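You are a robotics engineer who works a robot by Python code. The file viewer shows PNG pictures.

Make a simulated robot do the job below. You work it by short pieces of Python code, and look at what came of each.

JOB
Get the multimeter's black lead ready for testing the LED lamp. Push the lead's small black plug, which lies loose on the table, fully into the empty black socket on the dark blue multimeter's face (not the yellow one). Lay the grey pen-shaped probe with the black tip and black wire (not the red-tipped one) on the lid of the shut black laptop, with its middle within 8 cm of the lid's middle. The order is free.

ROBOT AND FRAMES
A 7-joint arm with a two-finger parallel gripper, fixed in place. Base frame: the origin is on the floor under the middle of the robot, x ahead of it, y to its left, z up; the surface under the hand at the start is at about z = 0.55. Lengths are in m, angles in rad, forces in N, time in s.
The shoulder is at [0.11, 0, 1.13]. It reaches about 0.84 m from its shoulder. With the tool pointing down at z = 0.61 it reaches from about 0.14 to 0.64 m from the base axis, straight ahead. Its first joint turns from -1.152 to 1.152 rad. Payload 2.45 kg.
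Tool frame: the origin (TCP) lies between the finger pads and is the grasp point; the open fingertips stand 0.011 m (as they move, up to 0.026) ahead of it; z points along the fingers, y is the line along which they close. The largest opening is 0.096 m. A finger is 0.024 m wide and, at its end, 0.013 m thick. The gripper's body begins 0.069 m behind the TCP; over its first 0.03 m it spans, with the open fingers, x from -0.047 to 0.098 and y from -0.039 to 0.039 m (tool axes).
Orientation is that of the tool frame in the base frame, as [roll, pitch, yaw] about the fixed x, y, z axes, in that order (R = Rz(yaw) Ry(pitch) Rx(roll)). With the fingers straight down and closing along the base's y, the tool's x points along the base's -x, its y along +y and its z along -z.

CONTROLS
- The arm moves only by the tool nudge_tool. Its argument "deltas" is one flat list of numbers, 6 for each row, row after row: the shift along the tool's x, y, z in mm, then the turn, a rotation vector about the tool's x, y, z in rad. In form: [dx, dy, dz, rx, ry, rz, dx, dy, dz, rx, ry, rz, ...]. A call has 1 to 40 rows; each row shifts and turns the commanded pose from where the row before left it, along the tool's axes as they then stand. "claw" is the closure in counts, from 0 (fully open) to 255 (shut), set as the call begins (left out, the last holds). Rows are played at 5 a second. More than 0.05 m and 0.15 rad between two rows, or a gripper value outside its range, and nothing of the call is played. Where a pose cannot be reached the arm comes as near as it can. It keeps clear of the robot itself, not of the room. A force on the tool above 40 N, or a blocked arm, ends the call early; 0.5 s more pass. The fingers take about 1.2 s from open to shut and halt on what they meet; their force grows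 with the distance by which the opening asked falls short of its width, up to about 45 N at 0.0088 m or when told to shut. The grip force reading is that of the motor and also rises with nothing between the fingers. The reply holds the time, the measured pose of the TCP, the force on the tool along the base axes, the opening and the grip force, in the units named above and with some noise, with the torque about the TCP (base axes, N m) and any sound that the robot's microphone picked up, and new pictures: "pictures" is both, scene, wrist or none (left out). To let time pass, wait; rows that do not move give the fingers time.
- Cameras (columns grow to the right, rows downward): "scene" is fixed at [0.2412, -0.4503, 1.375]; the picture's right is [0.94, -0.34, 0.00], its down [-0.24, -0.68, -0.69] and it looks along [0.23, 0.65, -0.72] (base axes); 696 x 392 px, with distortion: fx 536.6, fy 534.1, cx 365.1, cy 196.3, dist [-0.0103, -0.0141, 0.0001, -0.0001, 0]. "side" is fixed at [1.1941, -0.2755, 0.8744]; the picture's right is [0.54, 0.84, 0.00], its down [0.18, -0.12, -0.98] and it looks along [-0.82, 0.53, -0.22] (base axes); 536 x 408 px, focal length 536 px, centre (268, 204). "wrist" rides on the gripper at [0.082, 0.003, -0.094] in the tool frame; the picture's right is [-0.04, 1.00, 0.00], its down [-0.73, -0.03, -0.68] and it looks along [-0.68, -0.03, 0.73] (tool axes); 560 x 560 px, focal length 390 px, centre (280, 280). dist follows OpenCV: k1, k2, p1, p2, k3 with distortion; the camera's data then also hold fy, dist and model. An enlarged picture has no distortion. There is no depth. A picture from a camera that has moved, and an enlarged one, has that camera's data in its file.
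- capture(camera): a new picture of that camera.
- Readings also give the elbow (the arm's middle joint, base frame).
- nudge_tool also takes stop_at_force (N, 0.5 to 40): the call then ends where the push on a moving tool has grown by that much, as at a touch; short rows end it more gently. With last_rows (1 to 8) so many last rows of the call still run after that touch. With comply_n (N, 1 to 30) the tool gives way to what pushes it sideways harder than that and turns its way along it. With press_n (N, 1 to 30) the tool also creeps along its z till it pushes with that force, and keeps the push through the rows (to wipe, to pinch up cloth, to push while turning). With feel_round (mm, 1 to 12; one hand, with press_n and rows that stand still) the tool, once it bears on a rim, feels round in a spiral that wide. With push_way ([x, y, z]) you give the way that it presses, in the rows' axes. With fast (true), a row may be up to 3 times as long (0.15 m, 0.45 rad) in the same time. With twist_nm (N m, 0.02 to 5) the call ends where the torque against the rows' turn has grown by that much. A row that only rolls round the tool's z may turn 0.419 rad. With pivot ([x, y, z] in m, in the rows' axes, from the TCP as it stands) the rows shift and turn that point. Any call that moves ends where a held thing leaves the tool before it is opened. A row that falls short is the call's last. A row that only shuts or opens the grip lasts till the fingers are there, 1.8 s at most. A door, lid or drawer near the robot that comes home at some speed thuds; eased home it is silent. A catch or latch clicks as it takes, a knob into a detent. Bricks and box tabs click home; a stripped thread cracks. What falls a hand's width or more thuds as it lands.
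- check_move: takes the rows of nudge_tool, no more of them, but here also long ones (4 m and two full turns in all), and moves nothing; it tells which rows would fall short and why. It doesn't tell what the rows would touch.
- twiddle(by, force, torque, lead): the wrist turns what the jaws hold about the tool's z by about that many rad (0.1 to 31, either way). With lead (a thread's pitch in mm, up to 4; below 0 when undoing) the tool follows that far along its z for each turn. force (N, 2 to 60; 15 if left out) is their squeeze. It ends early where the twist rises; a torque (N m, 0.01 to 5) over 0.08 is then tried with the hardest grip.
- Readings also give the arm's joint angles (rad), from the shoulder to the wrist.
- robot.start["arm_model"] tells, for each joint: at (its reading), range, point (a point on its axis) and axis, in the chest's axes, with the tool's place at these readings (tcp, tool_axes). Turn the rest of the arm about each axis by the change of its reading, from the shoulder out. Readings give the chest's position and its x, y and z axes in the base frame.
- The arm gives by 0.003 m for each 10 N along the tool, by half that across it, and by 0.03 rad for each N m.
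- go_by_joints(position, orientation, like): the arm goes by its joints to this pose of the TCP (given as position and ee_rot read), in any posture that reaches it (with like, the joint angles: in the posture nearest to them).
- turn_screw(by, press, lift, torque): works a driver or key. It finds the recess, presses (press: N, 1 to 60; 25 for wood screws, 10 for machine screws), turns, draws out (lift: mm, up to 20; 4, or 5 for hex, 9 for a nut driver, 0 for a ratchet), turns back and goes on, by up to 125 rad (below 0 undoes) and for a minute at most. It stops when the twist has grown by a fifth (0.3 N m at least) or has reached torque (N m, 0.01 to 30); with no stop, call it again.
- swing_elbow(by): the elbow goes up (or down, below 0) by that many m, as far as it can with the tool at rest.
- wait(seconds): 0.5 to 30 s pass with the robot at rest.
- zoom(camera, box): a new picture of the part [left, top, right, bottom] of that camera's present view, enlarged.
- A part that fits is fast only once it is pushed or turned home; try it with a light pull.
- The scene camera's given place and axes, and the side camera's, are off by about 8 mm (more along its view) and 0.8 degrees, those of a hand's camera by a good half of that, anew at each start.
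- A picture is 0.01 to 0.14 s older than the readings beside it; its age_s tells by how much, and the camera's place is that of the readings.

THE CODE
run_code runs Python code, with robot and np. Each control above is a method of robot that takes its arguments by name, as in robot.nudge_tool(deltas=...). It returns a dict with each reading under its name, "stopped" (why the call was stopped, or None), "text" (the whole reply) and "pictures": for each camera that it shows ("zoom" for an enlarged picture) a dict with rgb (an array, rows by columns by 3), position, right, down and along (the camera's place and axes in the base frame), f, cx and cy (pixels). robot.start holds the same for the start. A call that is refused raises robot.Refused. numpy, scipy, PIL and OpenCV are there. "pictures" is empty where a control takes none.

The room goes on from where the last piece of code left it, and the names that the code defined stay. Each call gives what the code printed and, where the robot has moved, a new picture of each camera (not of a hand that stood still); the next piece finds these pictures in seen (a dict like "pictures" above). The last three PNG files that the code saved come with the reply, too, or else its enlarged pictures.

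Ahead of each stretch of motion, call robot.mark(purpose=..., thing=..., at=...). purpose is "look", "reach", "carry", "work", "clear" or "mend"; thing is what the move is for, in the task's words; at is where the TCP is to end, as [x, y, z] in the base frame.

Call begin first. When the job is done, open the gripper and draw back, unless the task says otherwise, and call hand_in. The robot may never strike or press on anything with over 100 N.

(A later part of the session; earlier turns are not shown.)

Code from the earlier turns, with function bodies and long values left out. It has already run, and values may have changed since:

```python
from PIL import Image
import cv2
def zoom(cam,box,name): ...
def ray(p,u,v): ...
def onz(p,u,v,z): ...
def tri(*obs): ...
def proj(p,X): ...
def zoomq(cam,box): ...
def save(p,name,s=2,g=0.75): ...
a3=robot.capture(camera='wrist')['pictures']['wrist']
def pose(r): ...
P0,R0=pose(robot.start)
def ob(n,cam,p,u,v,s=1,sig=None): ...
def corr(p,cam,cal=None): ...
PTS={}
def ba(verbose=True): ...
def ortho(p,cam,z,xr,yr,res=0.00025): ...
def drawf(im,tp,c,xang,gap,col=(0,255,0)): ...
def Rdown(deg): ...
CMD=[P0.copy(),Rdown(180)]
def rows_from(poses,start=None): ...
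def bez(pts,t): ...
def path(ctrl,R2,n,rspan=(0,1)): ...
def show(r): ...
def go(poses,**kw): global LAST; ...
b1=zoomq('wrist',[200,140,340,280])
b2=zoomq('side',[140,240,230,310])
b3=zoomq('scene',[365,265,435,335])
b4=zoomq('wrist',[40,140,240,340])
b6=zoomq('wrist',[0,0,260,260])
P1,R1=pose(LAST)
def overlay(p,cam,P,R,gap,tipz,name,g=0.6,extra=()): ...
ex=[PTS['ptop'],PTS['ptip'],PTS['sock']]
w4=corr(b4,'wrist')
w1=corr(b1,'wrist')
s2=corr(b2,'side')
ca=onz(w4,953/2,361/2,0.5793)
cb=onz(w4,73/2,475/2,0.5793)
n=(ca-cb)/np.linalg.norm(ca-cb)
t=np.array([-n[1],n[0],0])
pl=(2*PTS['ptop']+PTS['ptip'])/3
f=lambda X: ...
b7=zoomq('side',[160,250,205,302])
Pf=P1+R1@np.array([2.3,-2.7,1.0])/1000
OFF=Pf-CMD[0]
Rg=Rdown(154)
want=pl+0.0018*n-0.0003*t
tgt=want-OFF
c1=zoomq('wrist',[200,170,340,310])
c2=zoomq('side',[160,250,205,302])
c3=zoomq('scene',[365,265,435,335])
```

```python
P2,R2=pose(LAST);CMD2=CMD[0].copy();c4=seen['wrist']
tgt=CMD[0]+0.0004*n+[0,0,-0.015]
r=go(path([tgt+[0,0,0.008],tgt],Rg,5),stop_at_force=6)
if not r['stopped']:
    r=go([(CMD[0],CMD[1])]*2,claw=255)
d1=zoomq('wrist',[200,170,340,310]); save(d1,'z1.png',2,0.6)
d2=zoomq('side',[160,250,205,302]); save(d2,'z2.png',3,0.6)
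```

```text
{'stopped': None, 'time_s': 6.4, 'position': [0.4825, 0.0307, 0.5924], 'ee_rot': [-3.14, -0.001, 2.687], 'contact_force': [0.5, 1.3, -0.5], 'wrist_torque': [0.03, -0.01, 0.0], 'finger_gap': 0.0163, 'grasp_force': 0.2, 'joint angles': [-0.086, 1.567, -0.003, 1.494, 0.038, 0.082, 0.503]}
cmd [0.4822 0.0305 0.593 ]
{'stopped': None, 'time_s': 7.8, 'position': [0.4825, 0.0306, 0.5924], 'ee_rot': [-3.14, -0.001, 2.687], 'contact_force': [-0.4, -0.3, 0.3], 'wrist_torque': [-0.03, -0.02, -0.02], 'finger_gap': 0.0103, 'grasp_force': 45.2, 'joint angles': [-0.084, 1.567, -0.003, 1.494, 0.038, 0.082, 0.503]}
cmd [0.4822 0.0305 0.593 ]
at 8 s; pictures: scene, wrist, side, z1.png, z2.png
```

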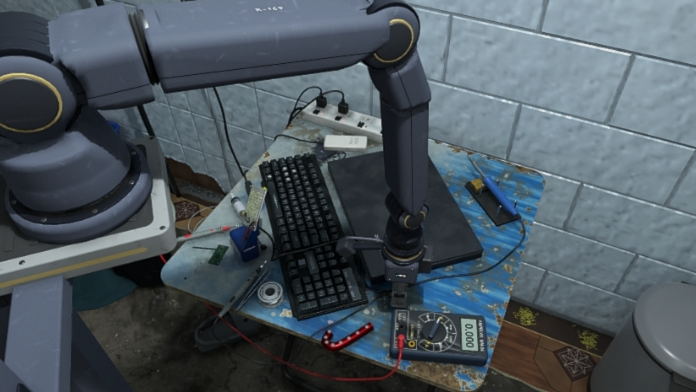

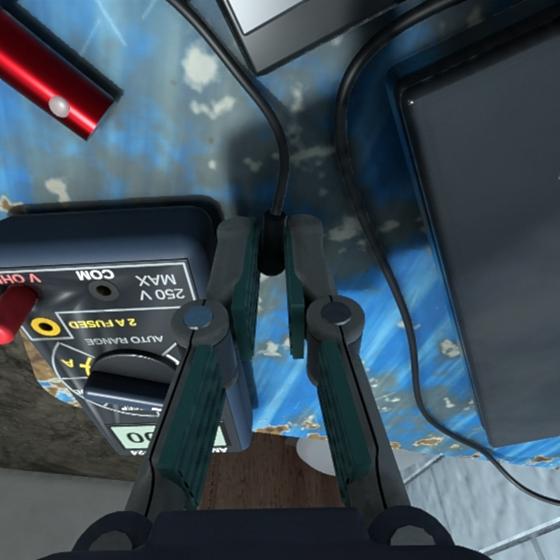

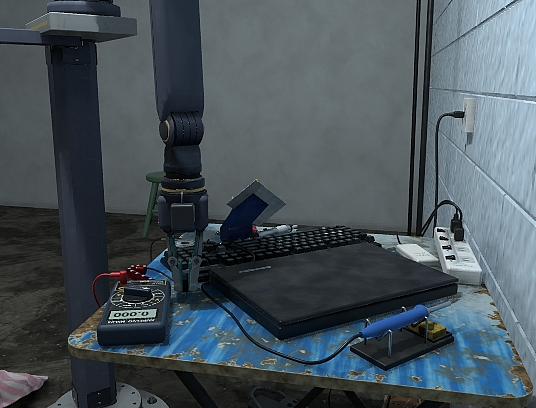

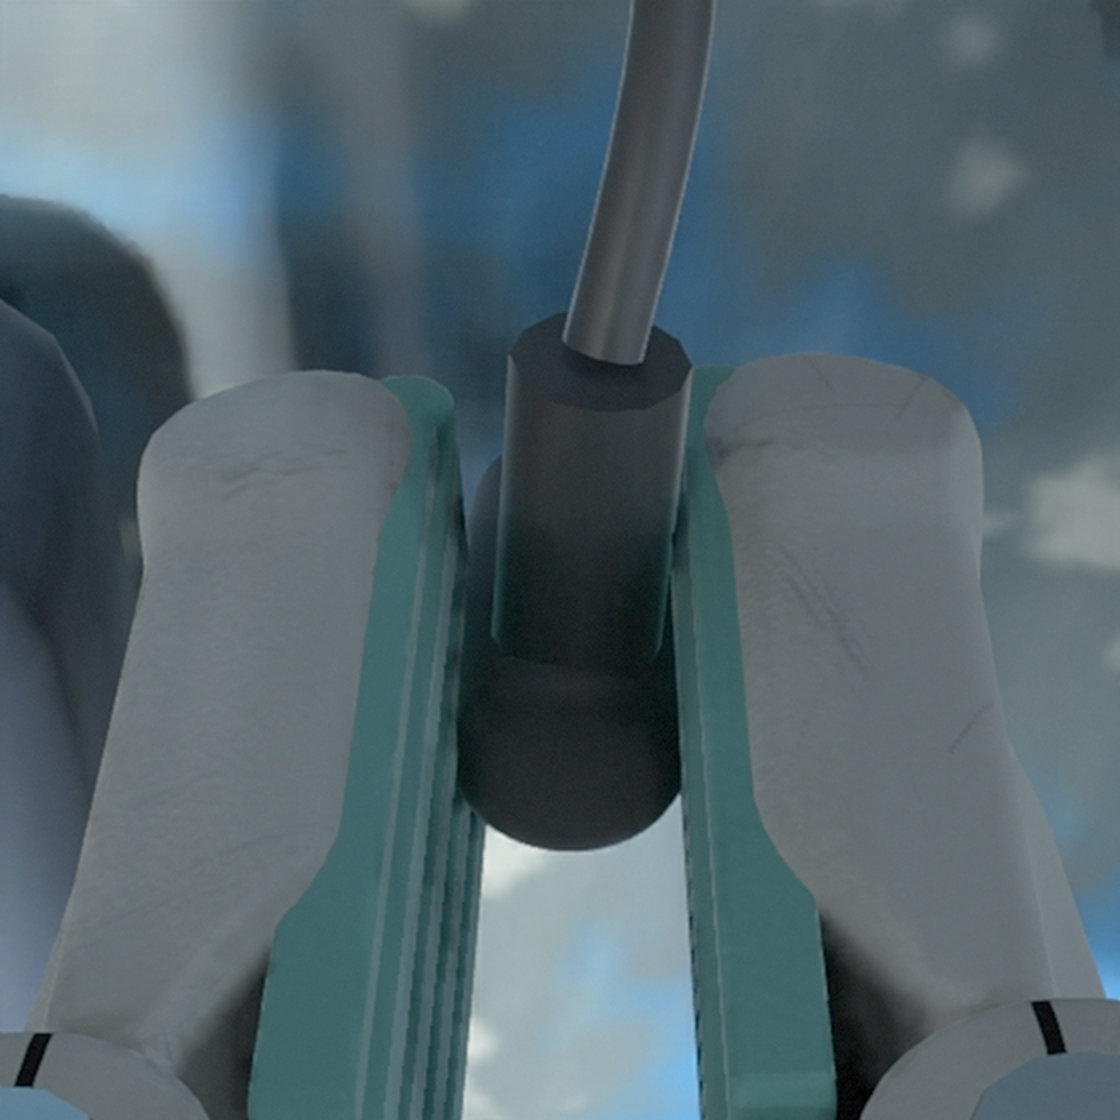

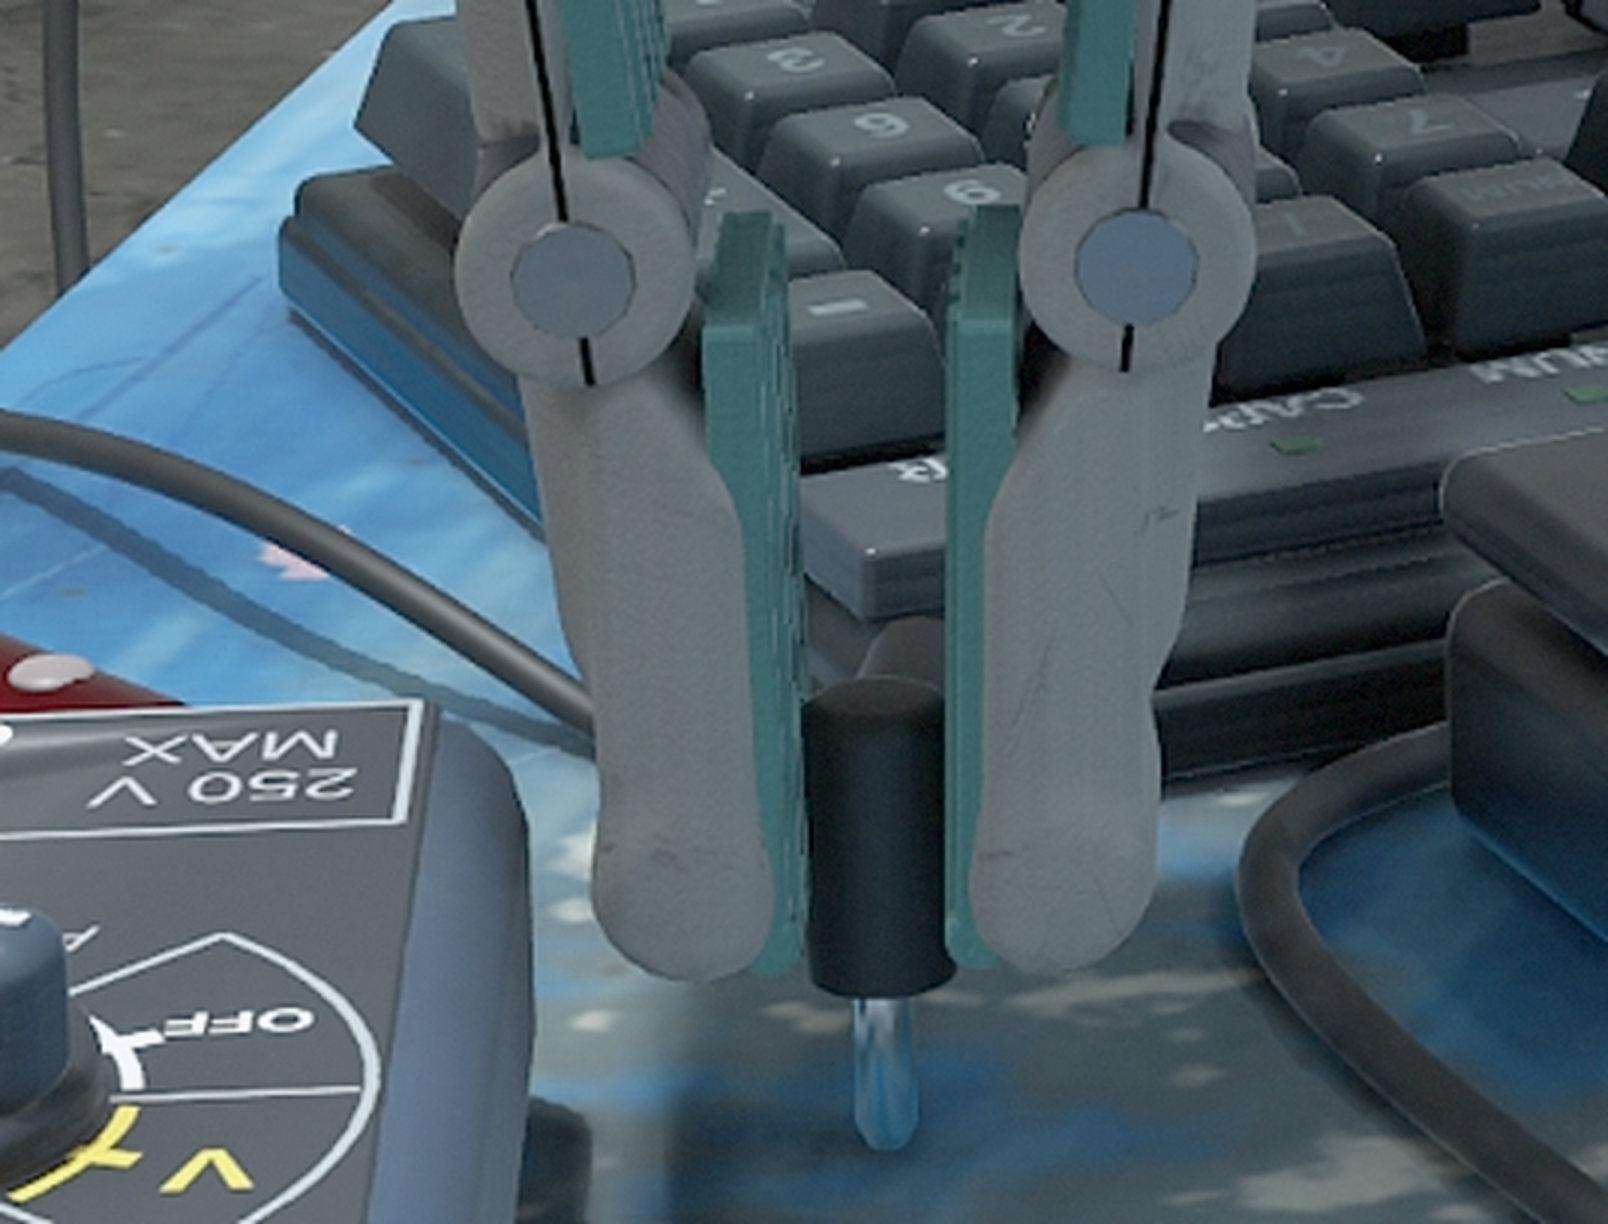

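```python
print('top now',f(onz(corr(d1,'wrist'),568/2,771/2,0.5802)),'before',f(onz(corr(c1,'wrist'),524/2,577/2,0.580)))
print('relief now',f(onz(corr(d1,'wrist'),601/2,360/2,0.5756)),'before',f(onz(corr(c1,'wrist'),598/2,197/2,0.5754)))
CMDg=CMD[0].copy();Pg_=pose(LAST)[0]
tip=PTS['ptip']+0.0025*n
tgt=CMD[0]+(PTS['sock']-tip)+[0,0,0.004]
print(tgt)
robot.mark(purpose='carry',thing='small black plug',at=[float(x) for x in tgt])
a=CMD[0].copy()
pp=path([a+[0,0,0.04],a+[0,0,0.06],a+[0,0,0.07],tgt+[0,0,0.035],tgt+[0,0,0.02],tgt],Rg,14)
for p_,_ in pp: print(f(p_-a+tip),end=' ')
r=go(pp)
e1=zoomq('wrist',[200,150,340,290]); save(e1,'z1.png',2,0.6)
e2=zoomq('side',[125,245,170,297]); save(e2,'z2.png',3,0.6)
e3=zoomq('scene',[370,290,440,360]); save(e3,'z3.png',2,0.6)
```

```text
top now [ -2.5   3.2 580.2] before [ -2.8   0.5 580. ]
relief now [ 15.2   5.8 575.6] before [ 14.4   5.1 575.4]
[ 0.4632 -0.028   0.6284]
[  0.3   2.3 549.9] [  0.3   2.3 554.7] [  0.3   2.3 562.4] [  0.3   2.2 572.6] [  0.2   1.4 584.8] [ -0.3  -2.1 597.9] [ -1.6 -12.  607.8] [ -3.4 -25.8 611.3] [ -5.1 -39.2 610.1] [ -6.6 -50.3 605.2] [ -7.4 -56.7 597.5] [ -7.6 -58.4 590. ] [ -7.7 -58.6 585.3] [ -7.7 -58.6 583.6] {'stopped': None, 'time_s': 10.9, 'position': [0.4636, -0.0275, 0.6274], 'ee_rot': [-3.14, -0.001, 2.687], 'contact_force': [-0.1, 0.2, -0.4], 'wrist_torque': [0.0, -0.01, -0.06], 'finger_gap': 0.0103, 'grasp_force': 45.0, 'joint angles': [0.079, 1.45, 0.0, 1.679, -0.031, 0.014, 0.408]}
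cmd [ 0.4632 -0.028   0.6284]
at 11 s; pictures: scene, wrist, side, z1.png, z2.png, z3.png
```

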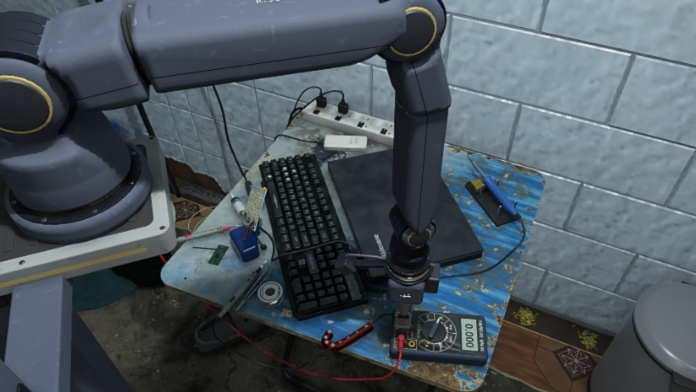

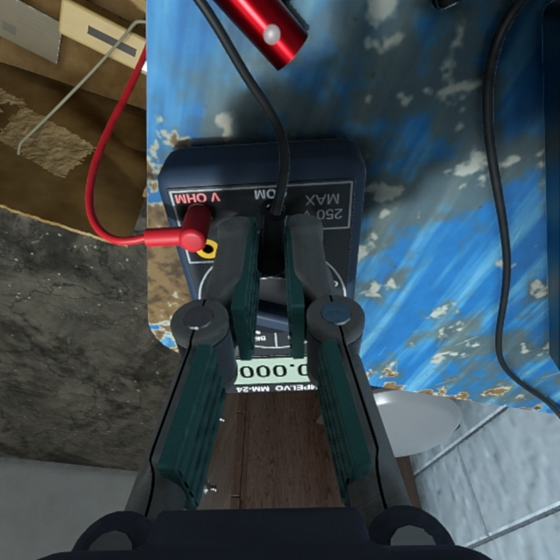

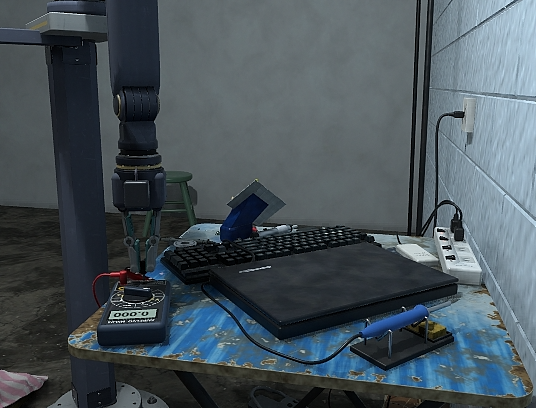

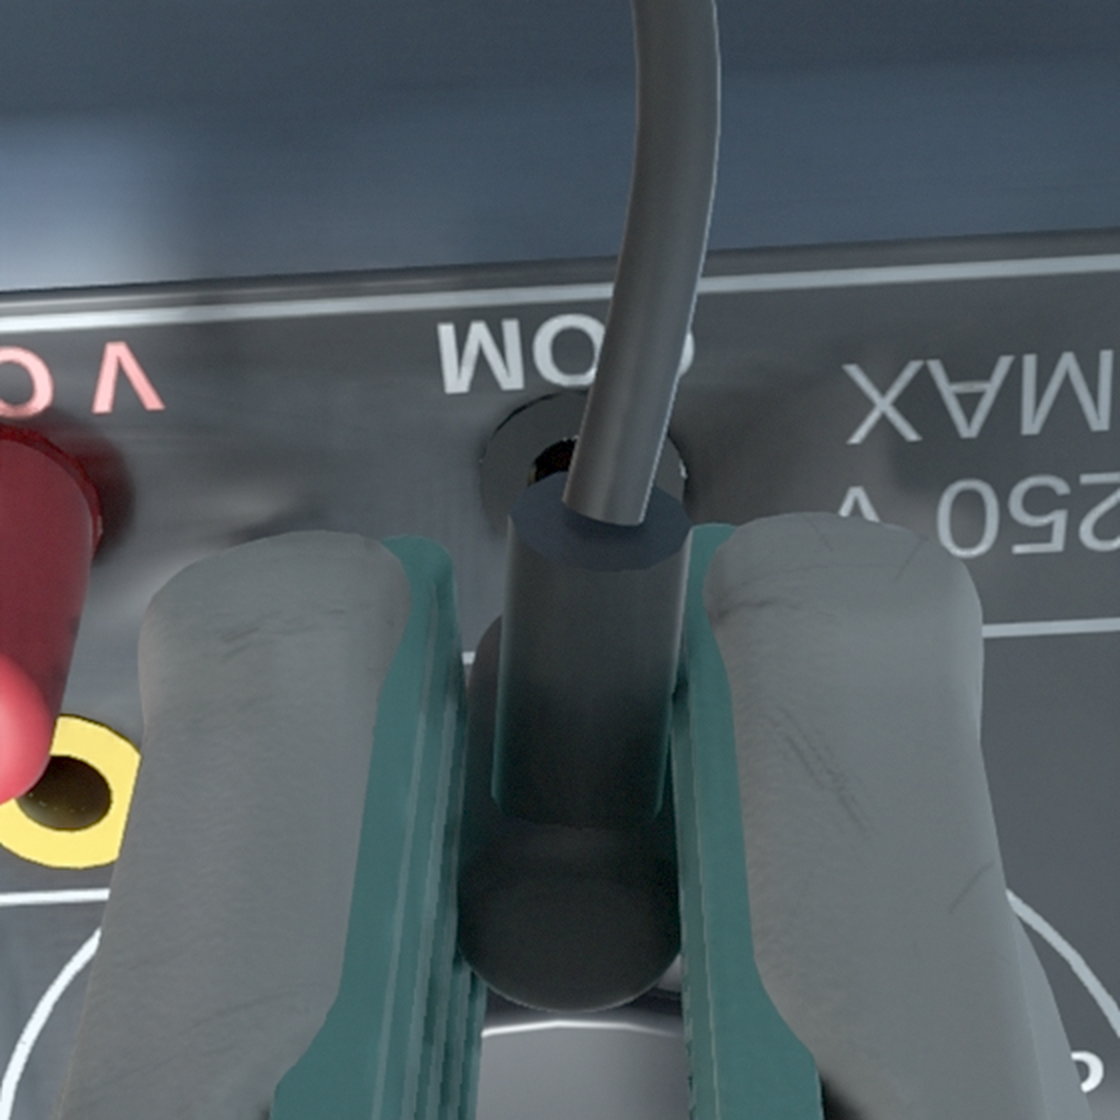

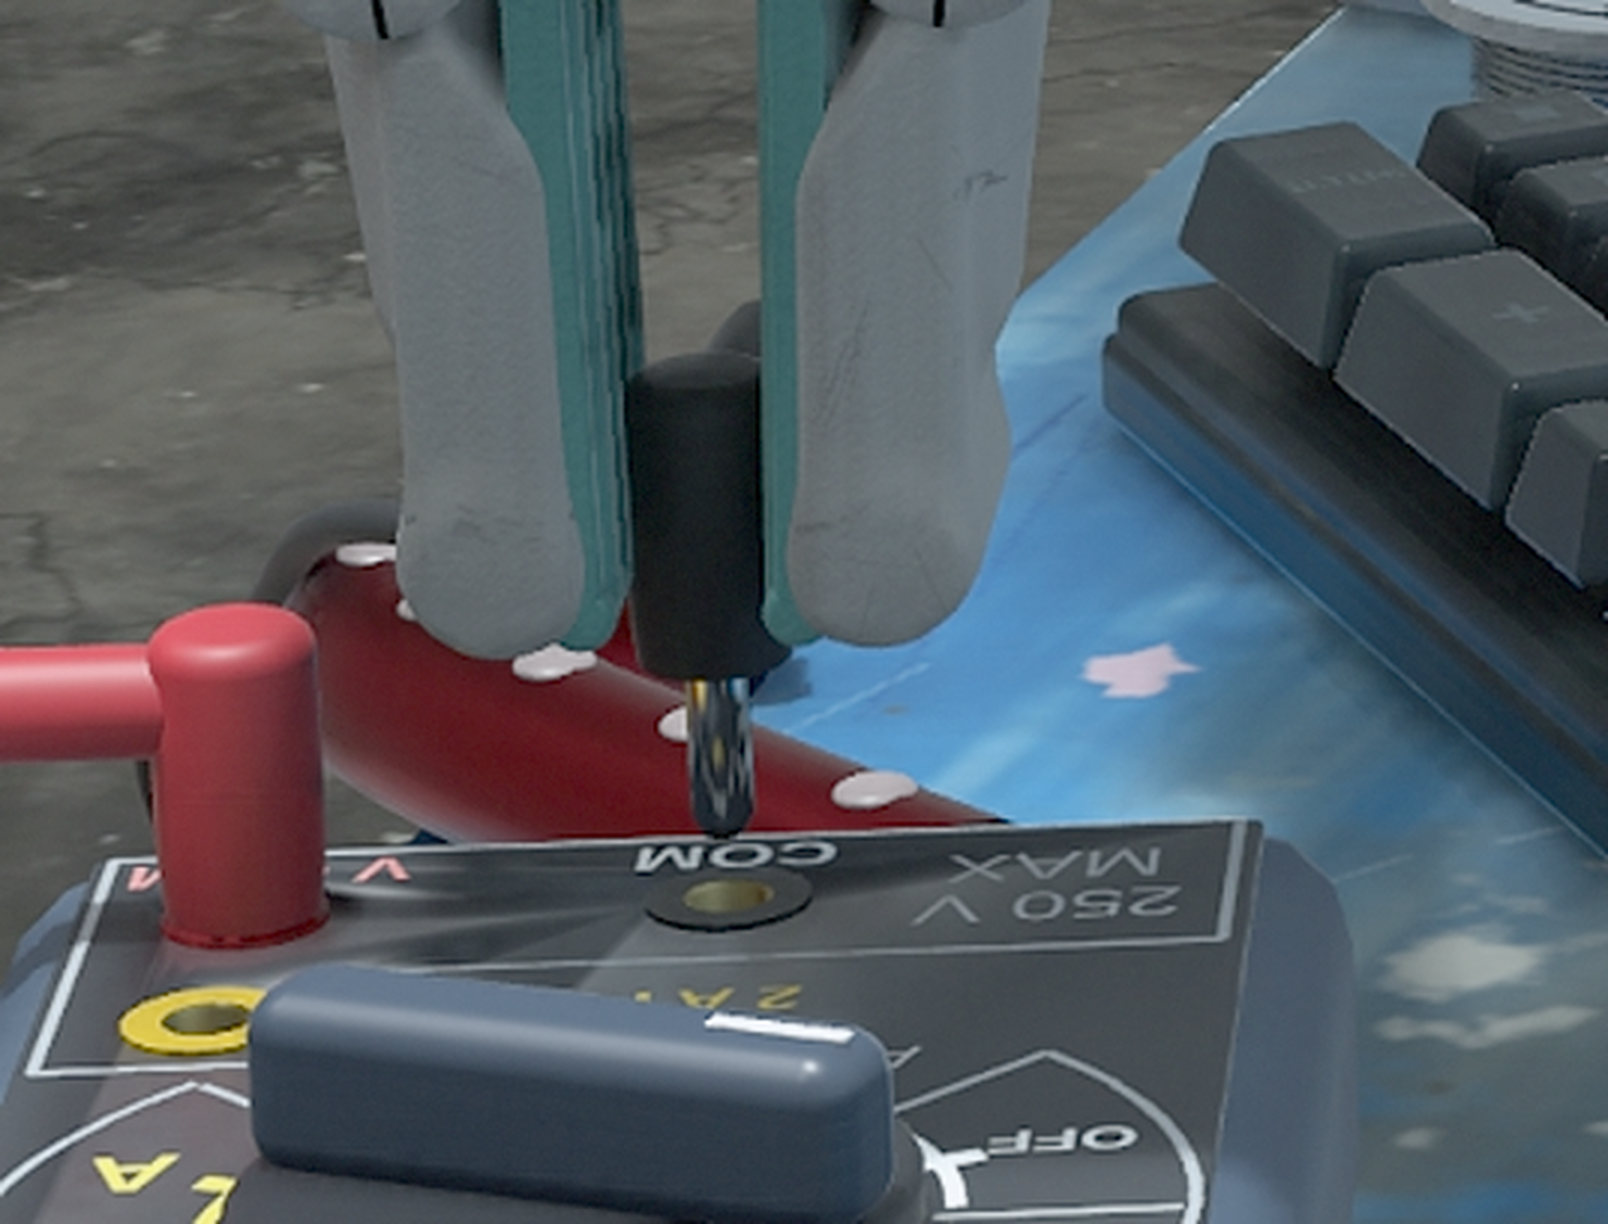

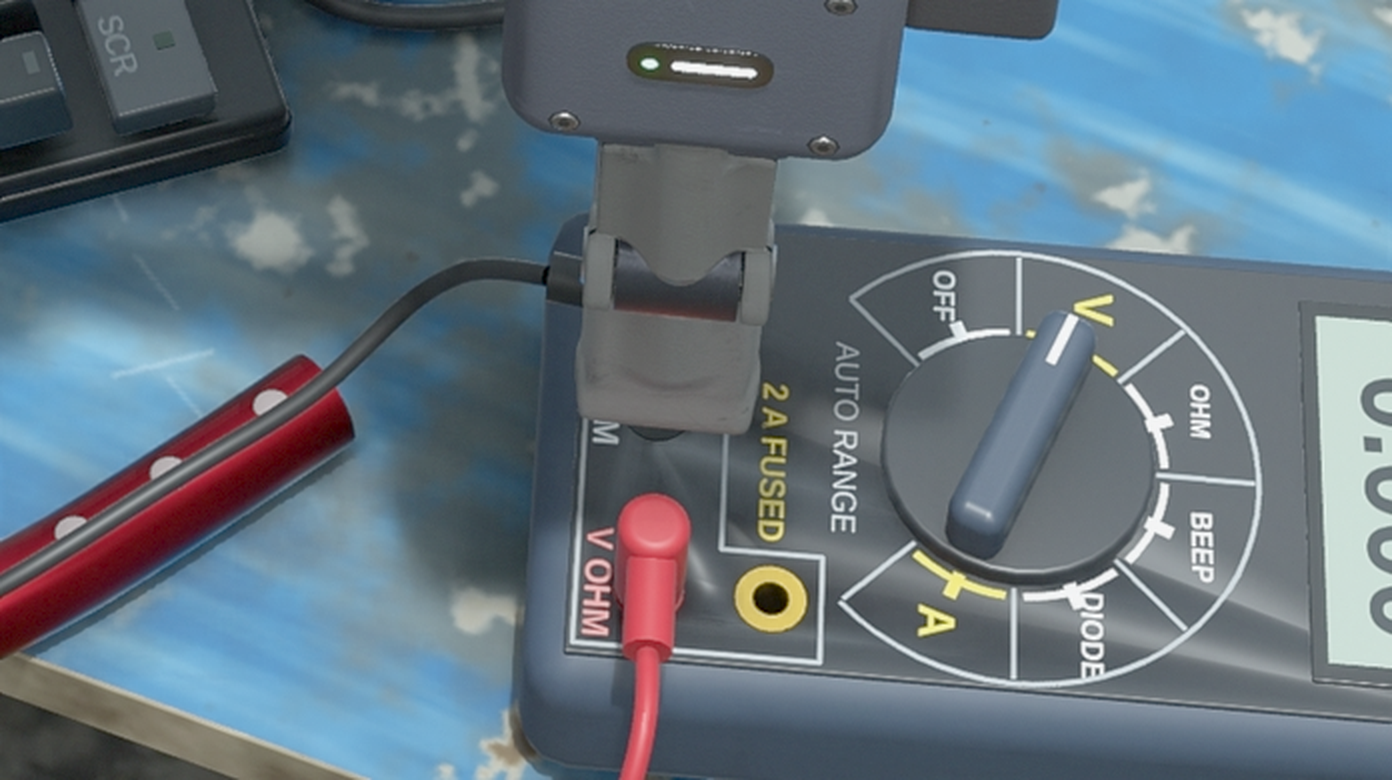

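```python
w=corr(e1,'wrist')
A=f(onz(w,568/2,931/2,0.5796+0.0357));B=f(onz(w,583/2,478/2,0.5796));print(A,B)
if abs(A[0]-B[0])<1.2:
    tgt=CMD[0]+0.0002*n+[0,0,-0.0175]
    robot.mark(purpose='work',thing='small black plug into the black socket',at=[float(x) for x in tgt])
    Pabove=pose(LAST)[0]
    r=go(path([tgt+[0,0,0.017],tgt],Rg,8),stop_at_force=15)
    print(r['text'])
    g1=zoomq('wrist',[200,150,340,290]); save(g1,'z1.png',2,0.6)
    g2=zoomq('side',[125,245,170,297]); save(g2,'z2.png',3,0.6)
```

```text
[-10.3 -58.4 615.3] [-10.1 -58.1 579.6]
{'stopped': None, 'time_s': 12.9, 'position': [0.4627, -0.0274, 0.6142], 'ee_rot': [-3.138, -0.004, 2.686], 'contact_force': [-1.7, 0.5, 11.3], 'wrist_torque': [0.06, 0.1, -0.03], 'finger_gap': 0.0103, 'grasp_force': 45.3, 'joint angles': [0.077, 1.489, -0.002, 1.637, -0.03, 0.019, 0.408]}
cmd [ 0.4632 -0.0278  0.6109]
time_s: 12.9
position: [0.4627, -0.0274, 0.6142]
ee_rot: [-3.138, -0.004, 2.686]
contact_force: [-1.7, 0.5, 11.3]
wrist_torque: [0.06, 0.1, -0.03]
finger_gap: 0.0103
grasp_force: 45.3
joint angles: [0.077, 1.489, -0.002, 1.637, -0.03, 0.019, 0.408]
elbow: [0.4325, -0.0266, 1.1293]
joints allow a turn about the tool's z of: [5.411, -4.712]
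chest position: [0.1097, -0.0013, 1.1301]
chest axes: [[1.0, 0.0, 0.0002], [0.0, 1.0, 0.0], [-0.0002, 0.0, 1.0]]
at 13 s; pictures: scene, wrist, side, z1.png, z2.png
```

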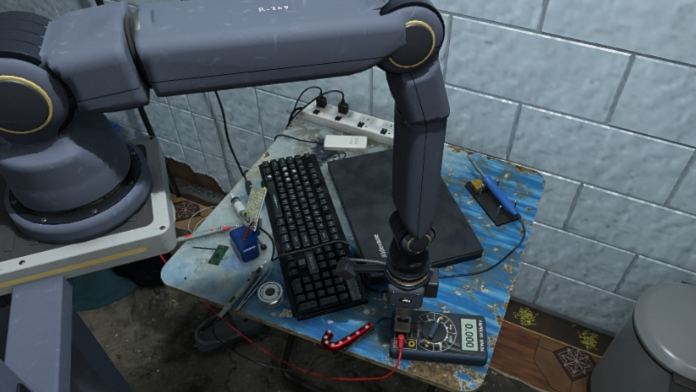

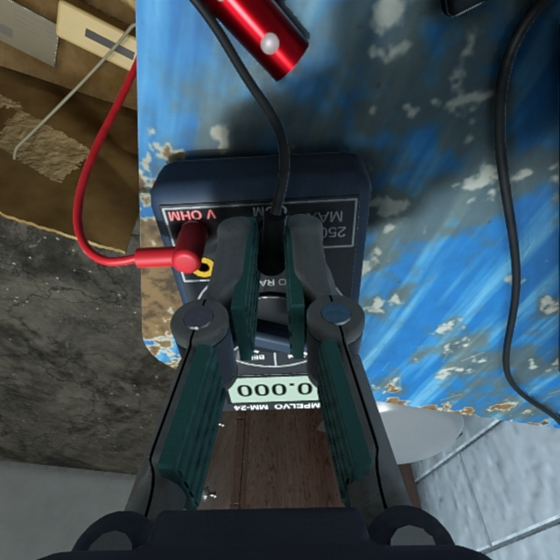

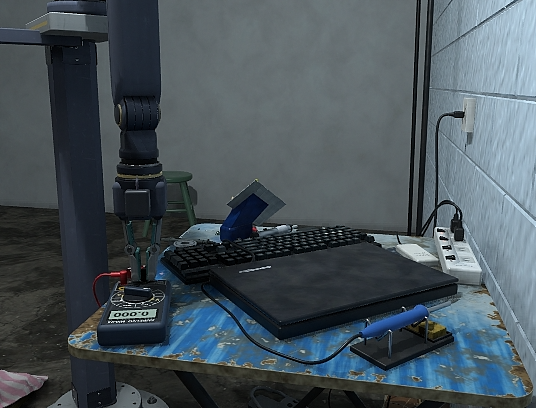

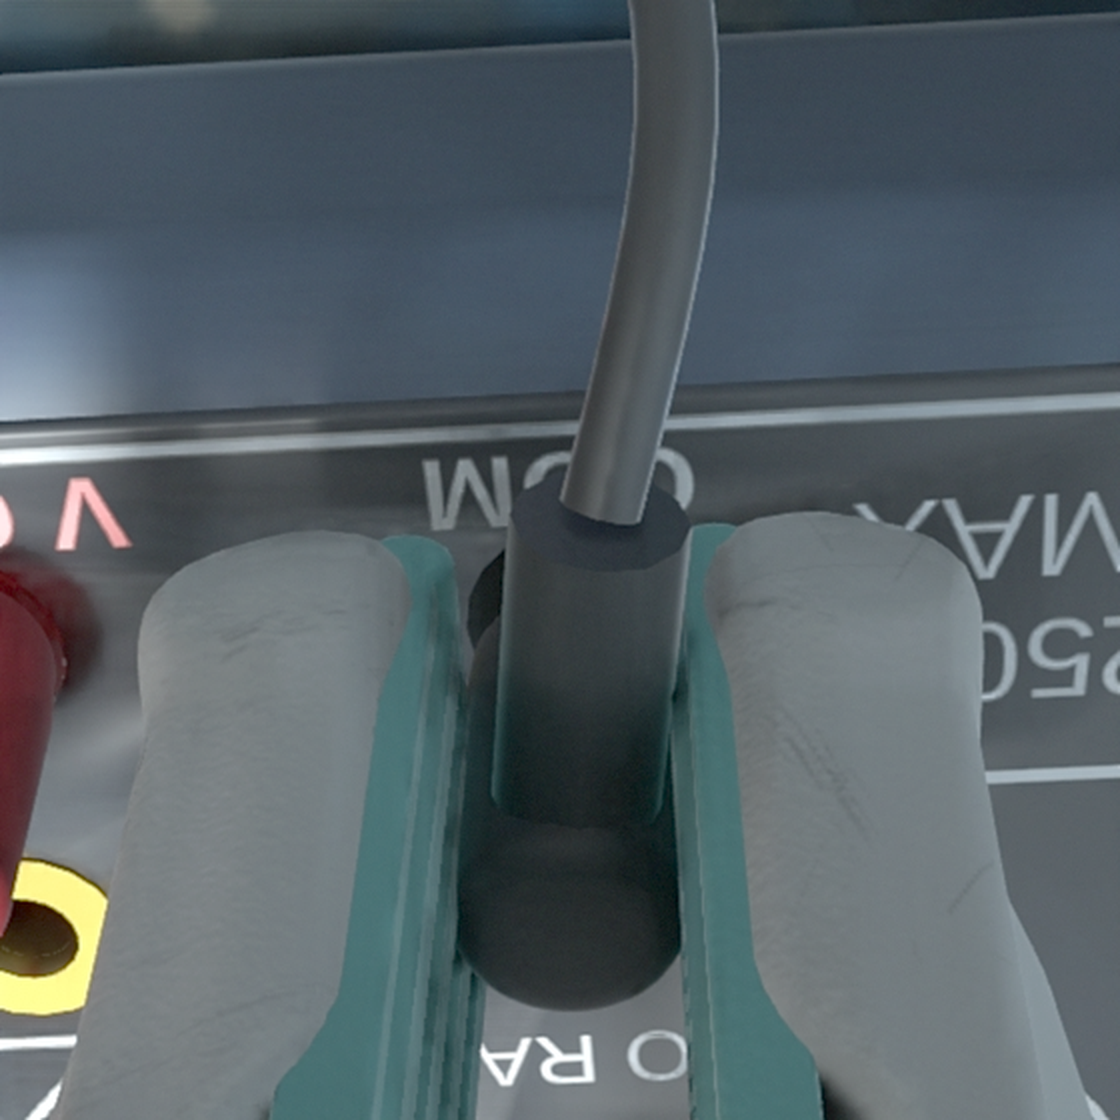

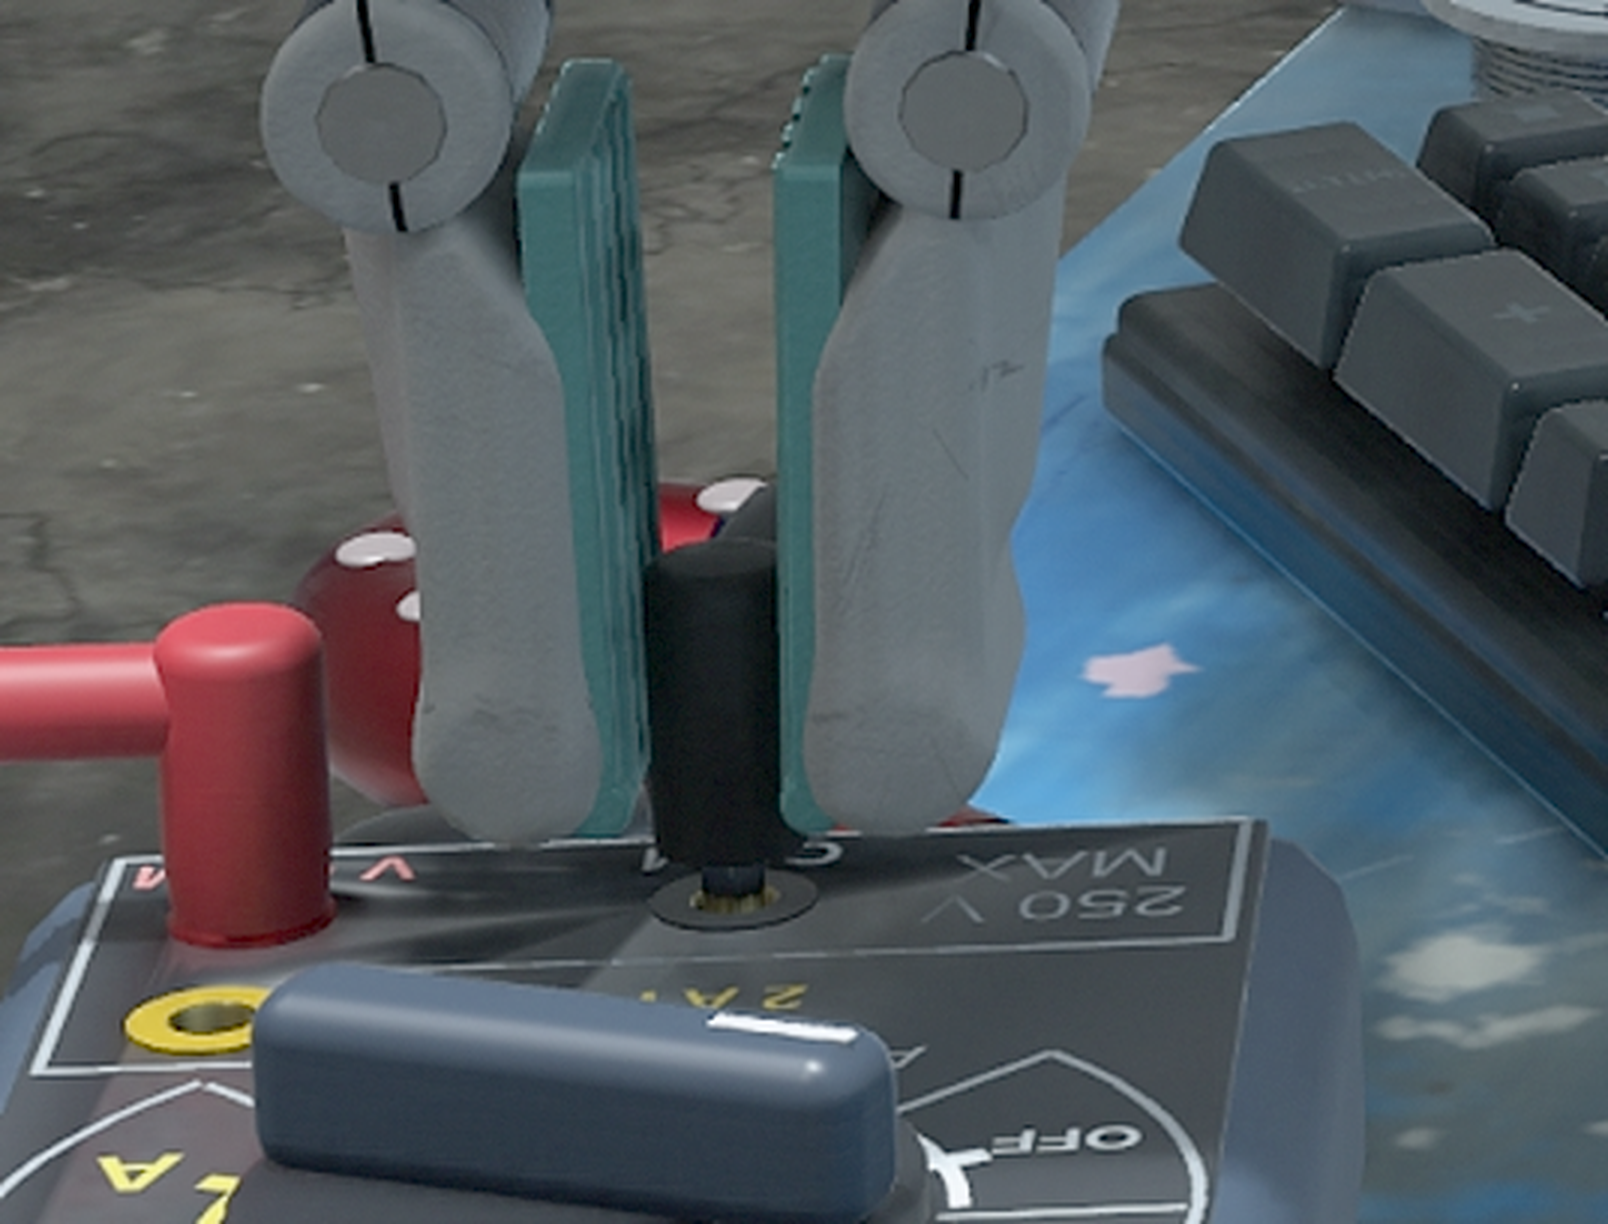

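```python
tgt=CMD[0]+[-0.0002,0,-0.007]
r=go(path([tgt],Rg,5)+[(tgt,Rg)]*2,stop_at_force=18)
print(r['text'])
g2=zoomq('side',[125,245,170,297]); save(g2,'z2.png',3,0.6)
g3=zoomq('scene',[290,300,420,380]); save(g3,'z3.png',2,0.6)
```

```text
{'stopped': None, 'time_s': 14.6, 'position': [0.4649, -0.0272, 0.6104], 'ee_rot': [-3.139, -0.004, 2.686], 'contact_force': [-1.8, -0.1, 21.7], 'wrist_torque': [0.03, 0.09, 0.0], 'finger_gap': 0.0103, 'grasp_force': 44.4, 'joint angles': [0.077, 1.503, 0.0, 1.623, -0.03, 0.019, 0.408]}
cmd [ 0.463  -0.0278  0.6039]
time_s: 14.6
position: [0.4649, -0.0272, 0.6104]
ee_rot: [-3.139, -0.004, 2.686]
contact_force: [-1.8, -0.1, 21.7]
mean force: [-3.05, 0.32, 21.15]
wrist_torque: [0.03, 0.09, 0.0]
finger_gap: 0.0103
grasp_force: 44.4
joint angles: [0.077, 1.503, 0.0, 1.623, -0.03, 0.019, 0.408]
elbow: [0.4348, -0.026, 1.1256]
joints allow a turn about the tool's z of: [5.411, -4.712]
chest position: [0.1096, -0.0013, 1.1301]
chest axes: [[1.0, 0.0, 0.0003], [0.0, 1.0, 0.0], [-0.0003, 0.0, 1.0]]
heard: snap
at 15 s; pictures: scene, wrist, side, z2.png, z3.png
```

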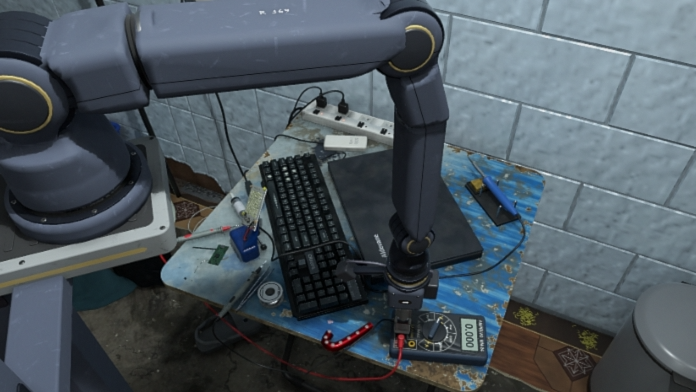

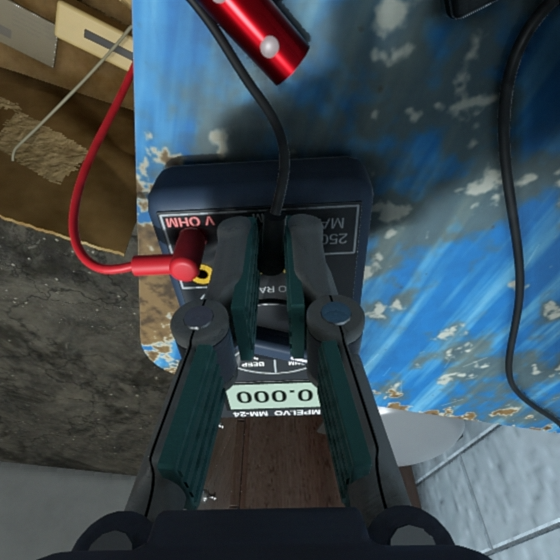

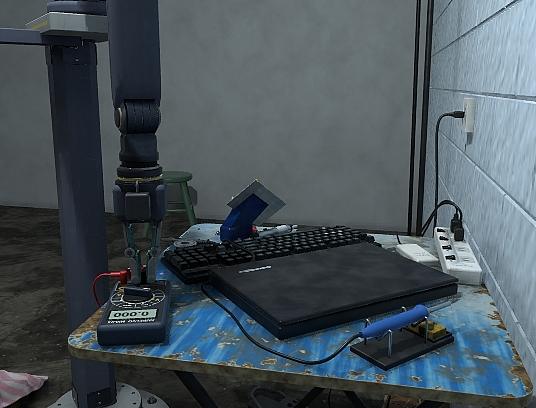

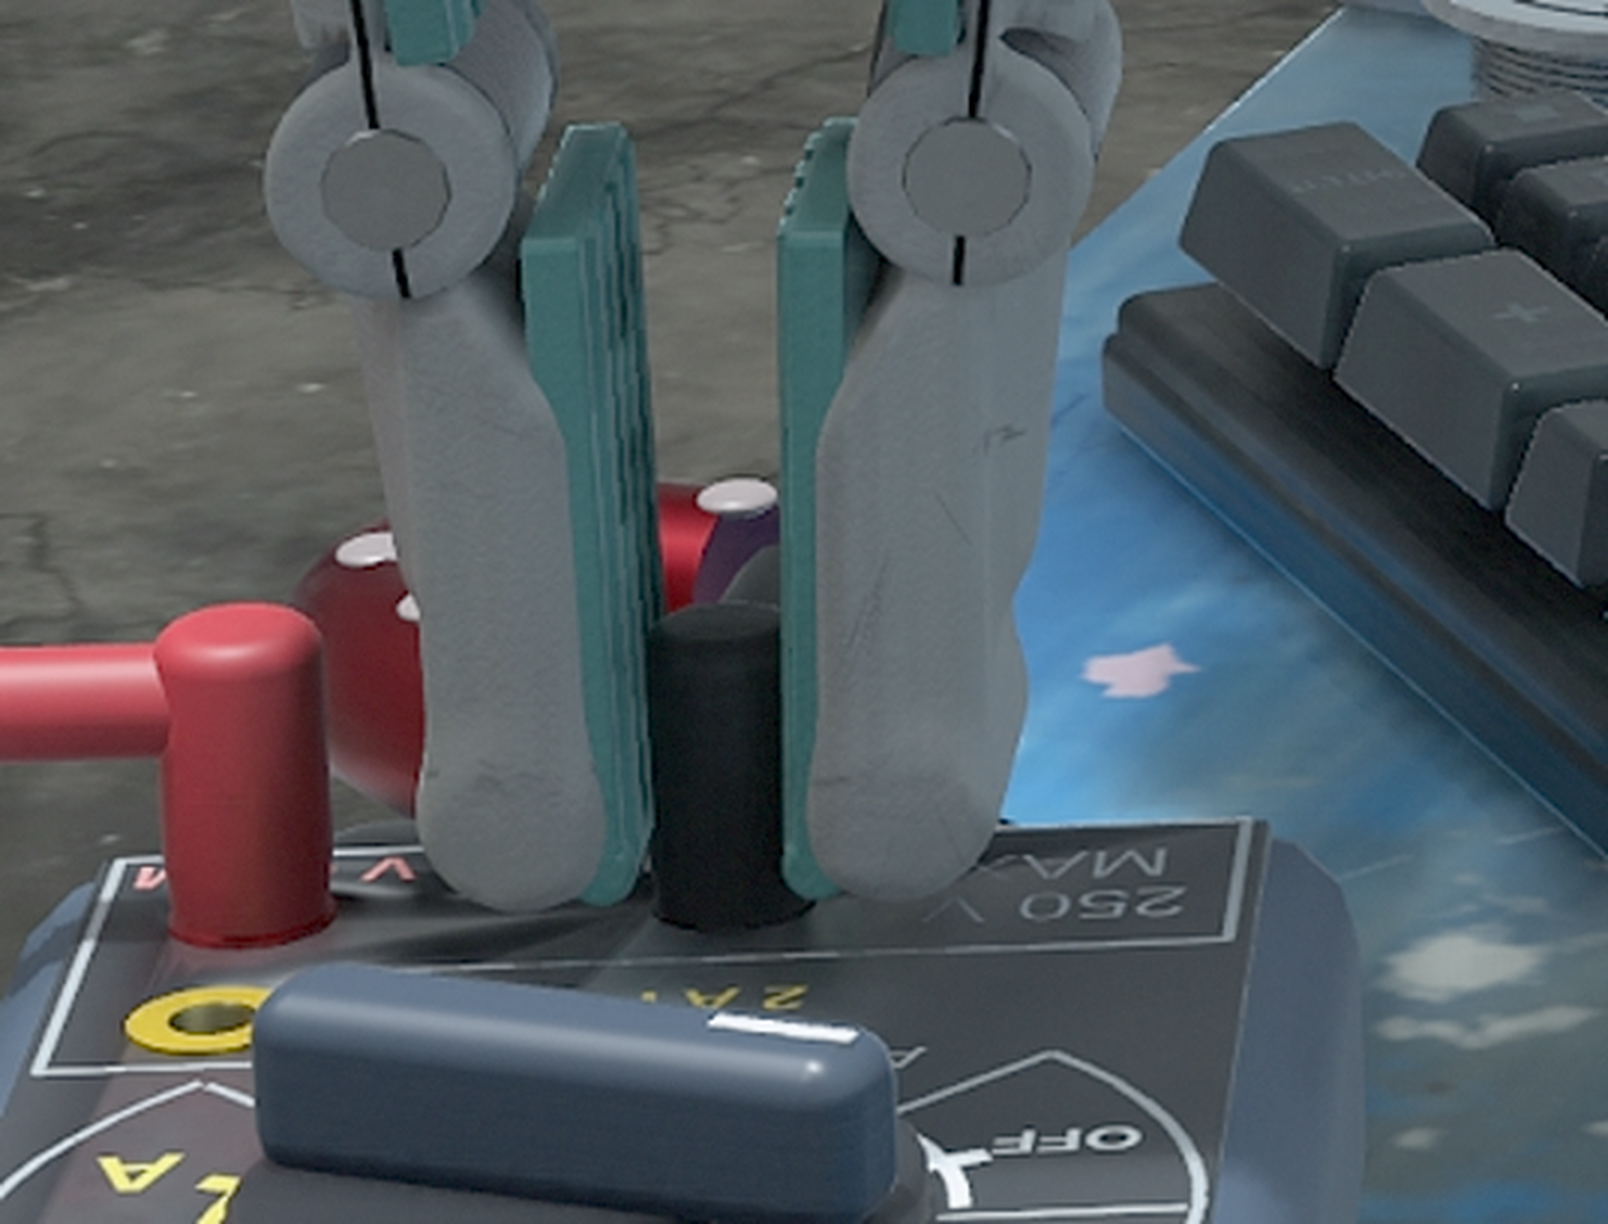

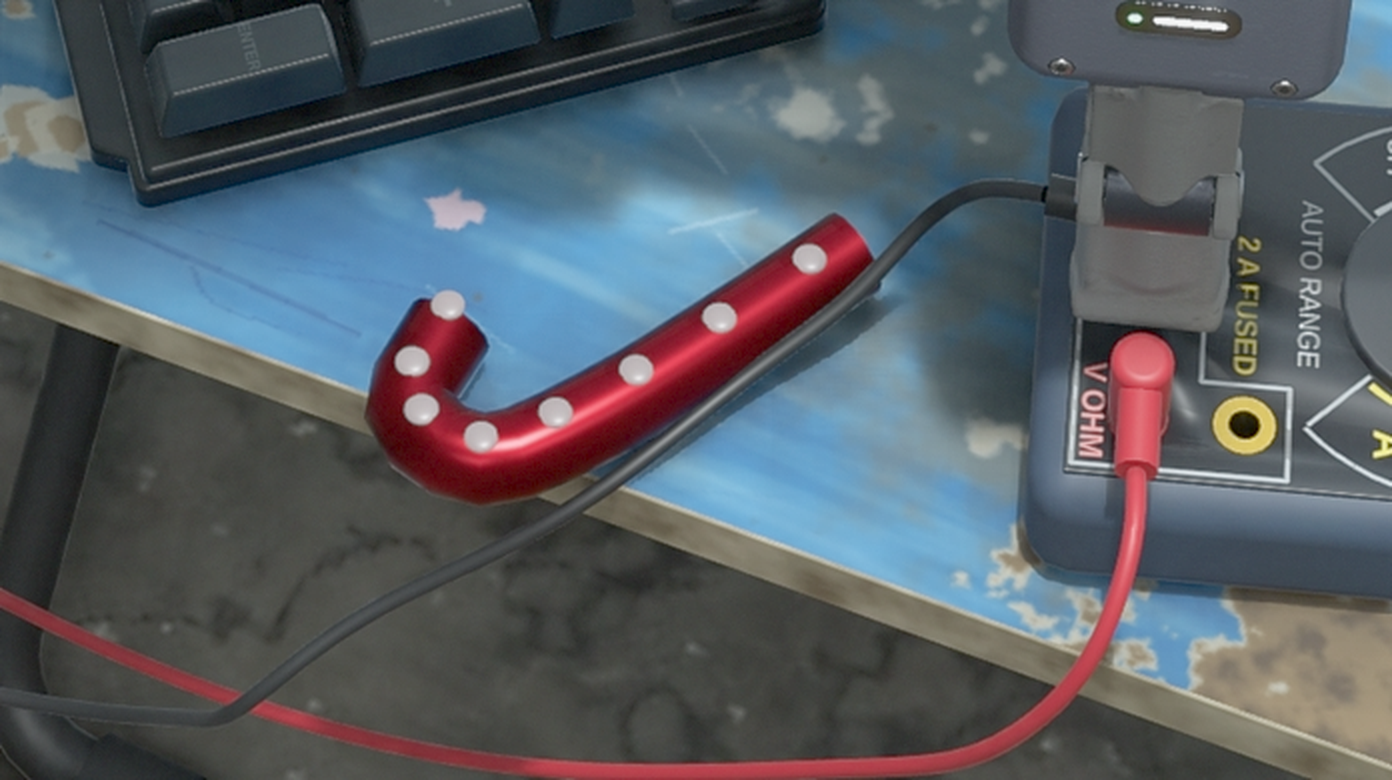

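```python
tgt=np.array([0.4628,-0.0278,0.6110])
robot.mark(purpose='work',thing='small black plug, light pull to check',at=[float(x) for x in tgt])
r=go(path([tgt],Rg,4)+[(tgt,Rg)]*3)
print(r['text'])
g2=zoomq('side',[125,245,170,297]); save(g2,'z2.png',2,0.6)
g3=zoomq('scene',[190,270,410,392]); save(g3,'z3.png',2,0.55)
g4=zoomq('scene',[210,255,290,325]); save(g4,'z4.png',2,0.8)
```

```text
{'stopped': None, 'time_s': 16.1, 'position': [0.4647, -0.0272, 0.6107], 'ee_rot': [-3.141, 0.004, 2.686], 'contact_force': [0.3, -1.4, 2.5], 'wrist_torque': [-0.06, -0.04, 0.01], 'finger_gap': 0.0103, 'grasp_force': 45.3, 'joint angles': [0.075, 1.501, -0.002, 1.632, -0.028, 0.007, 0.408]}
cmd [ 0.4628 -0.0278  0.611 ]
time_s: 16.1
position: [0.4647, -0.0272, 0.6107]
ee_rot: [-3.141, 0.004, 2.686]
contact_force: [0.3, -1.4, 2.5]
mean force: [1.1, -1.18, 3.47]
wrist_torque: [-0.06, -0.04, 0.01]
finger_gap: 0.0103
grasp_force: 45.3
joint angles: [0.075, 1.501, -0.002, 1.632, -0.028, 0.007, 0.408]
elbow: [0.4328, -0.0235, 1.1258]
joints allow a turn about the tool's z of: [5.411, -4.712]
chest position: [0.1099, -0.0013, 1.1301]
chest axes: [[1.0, 0.0, 0.0], [0.0, 1.0, 0.0], [0.0, 0.0, 1.0]]
at 16 s; pictures: scene, wrist, side, z2.png, z3.png, z4.png
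```

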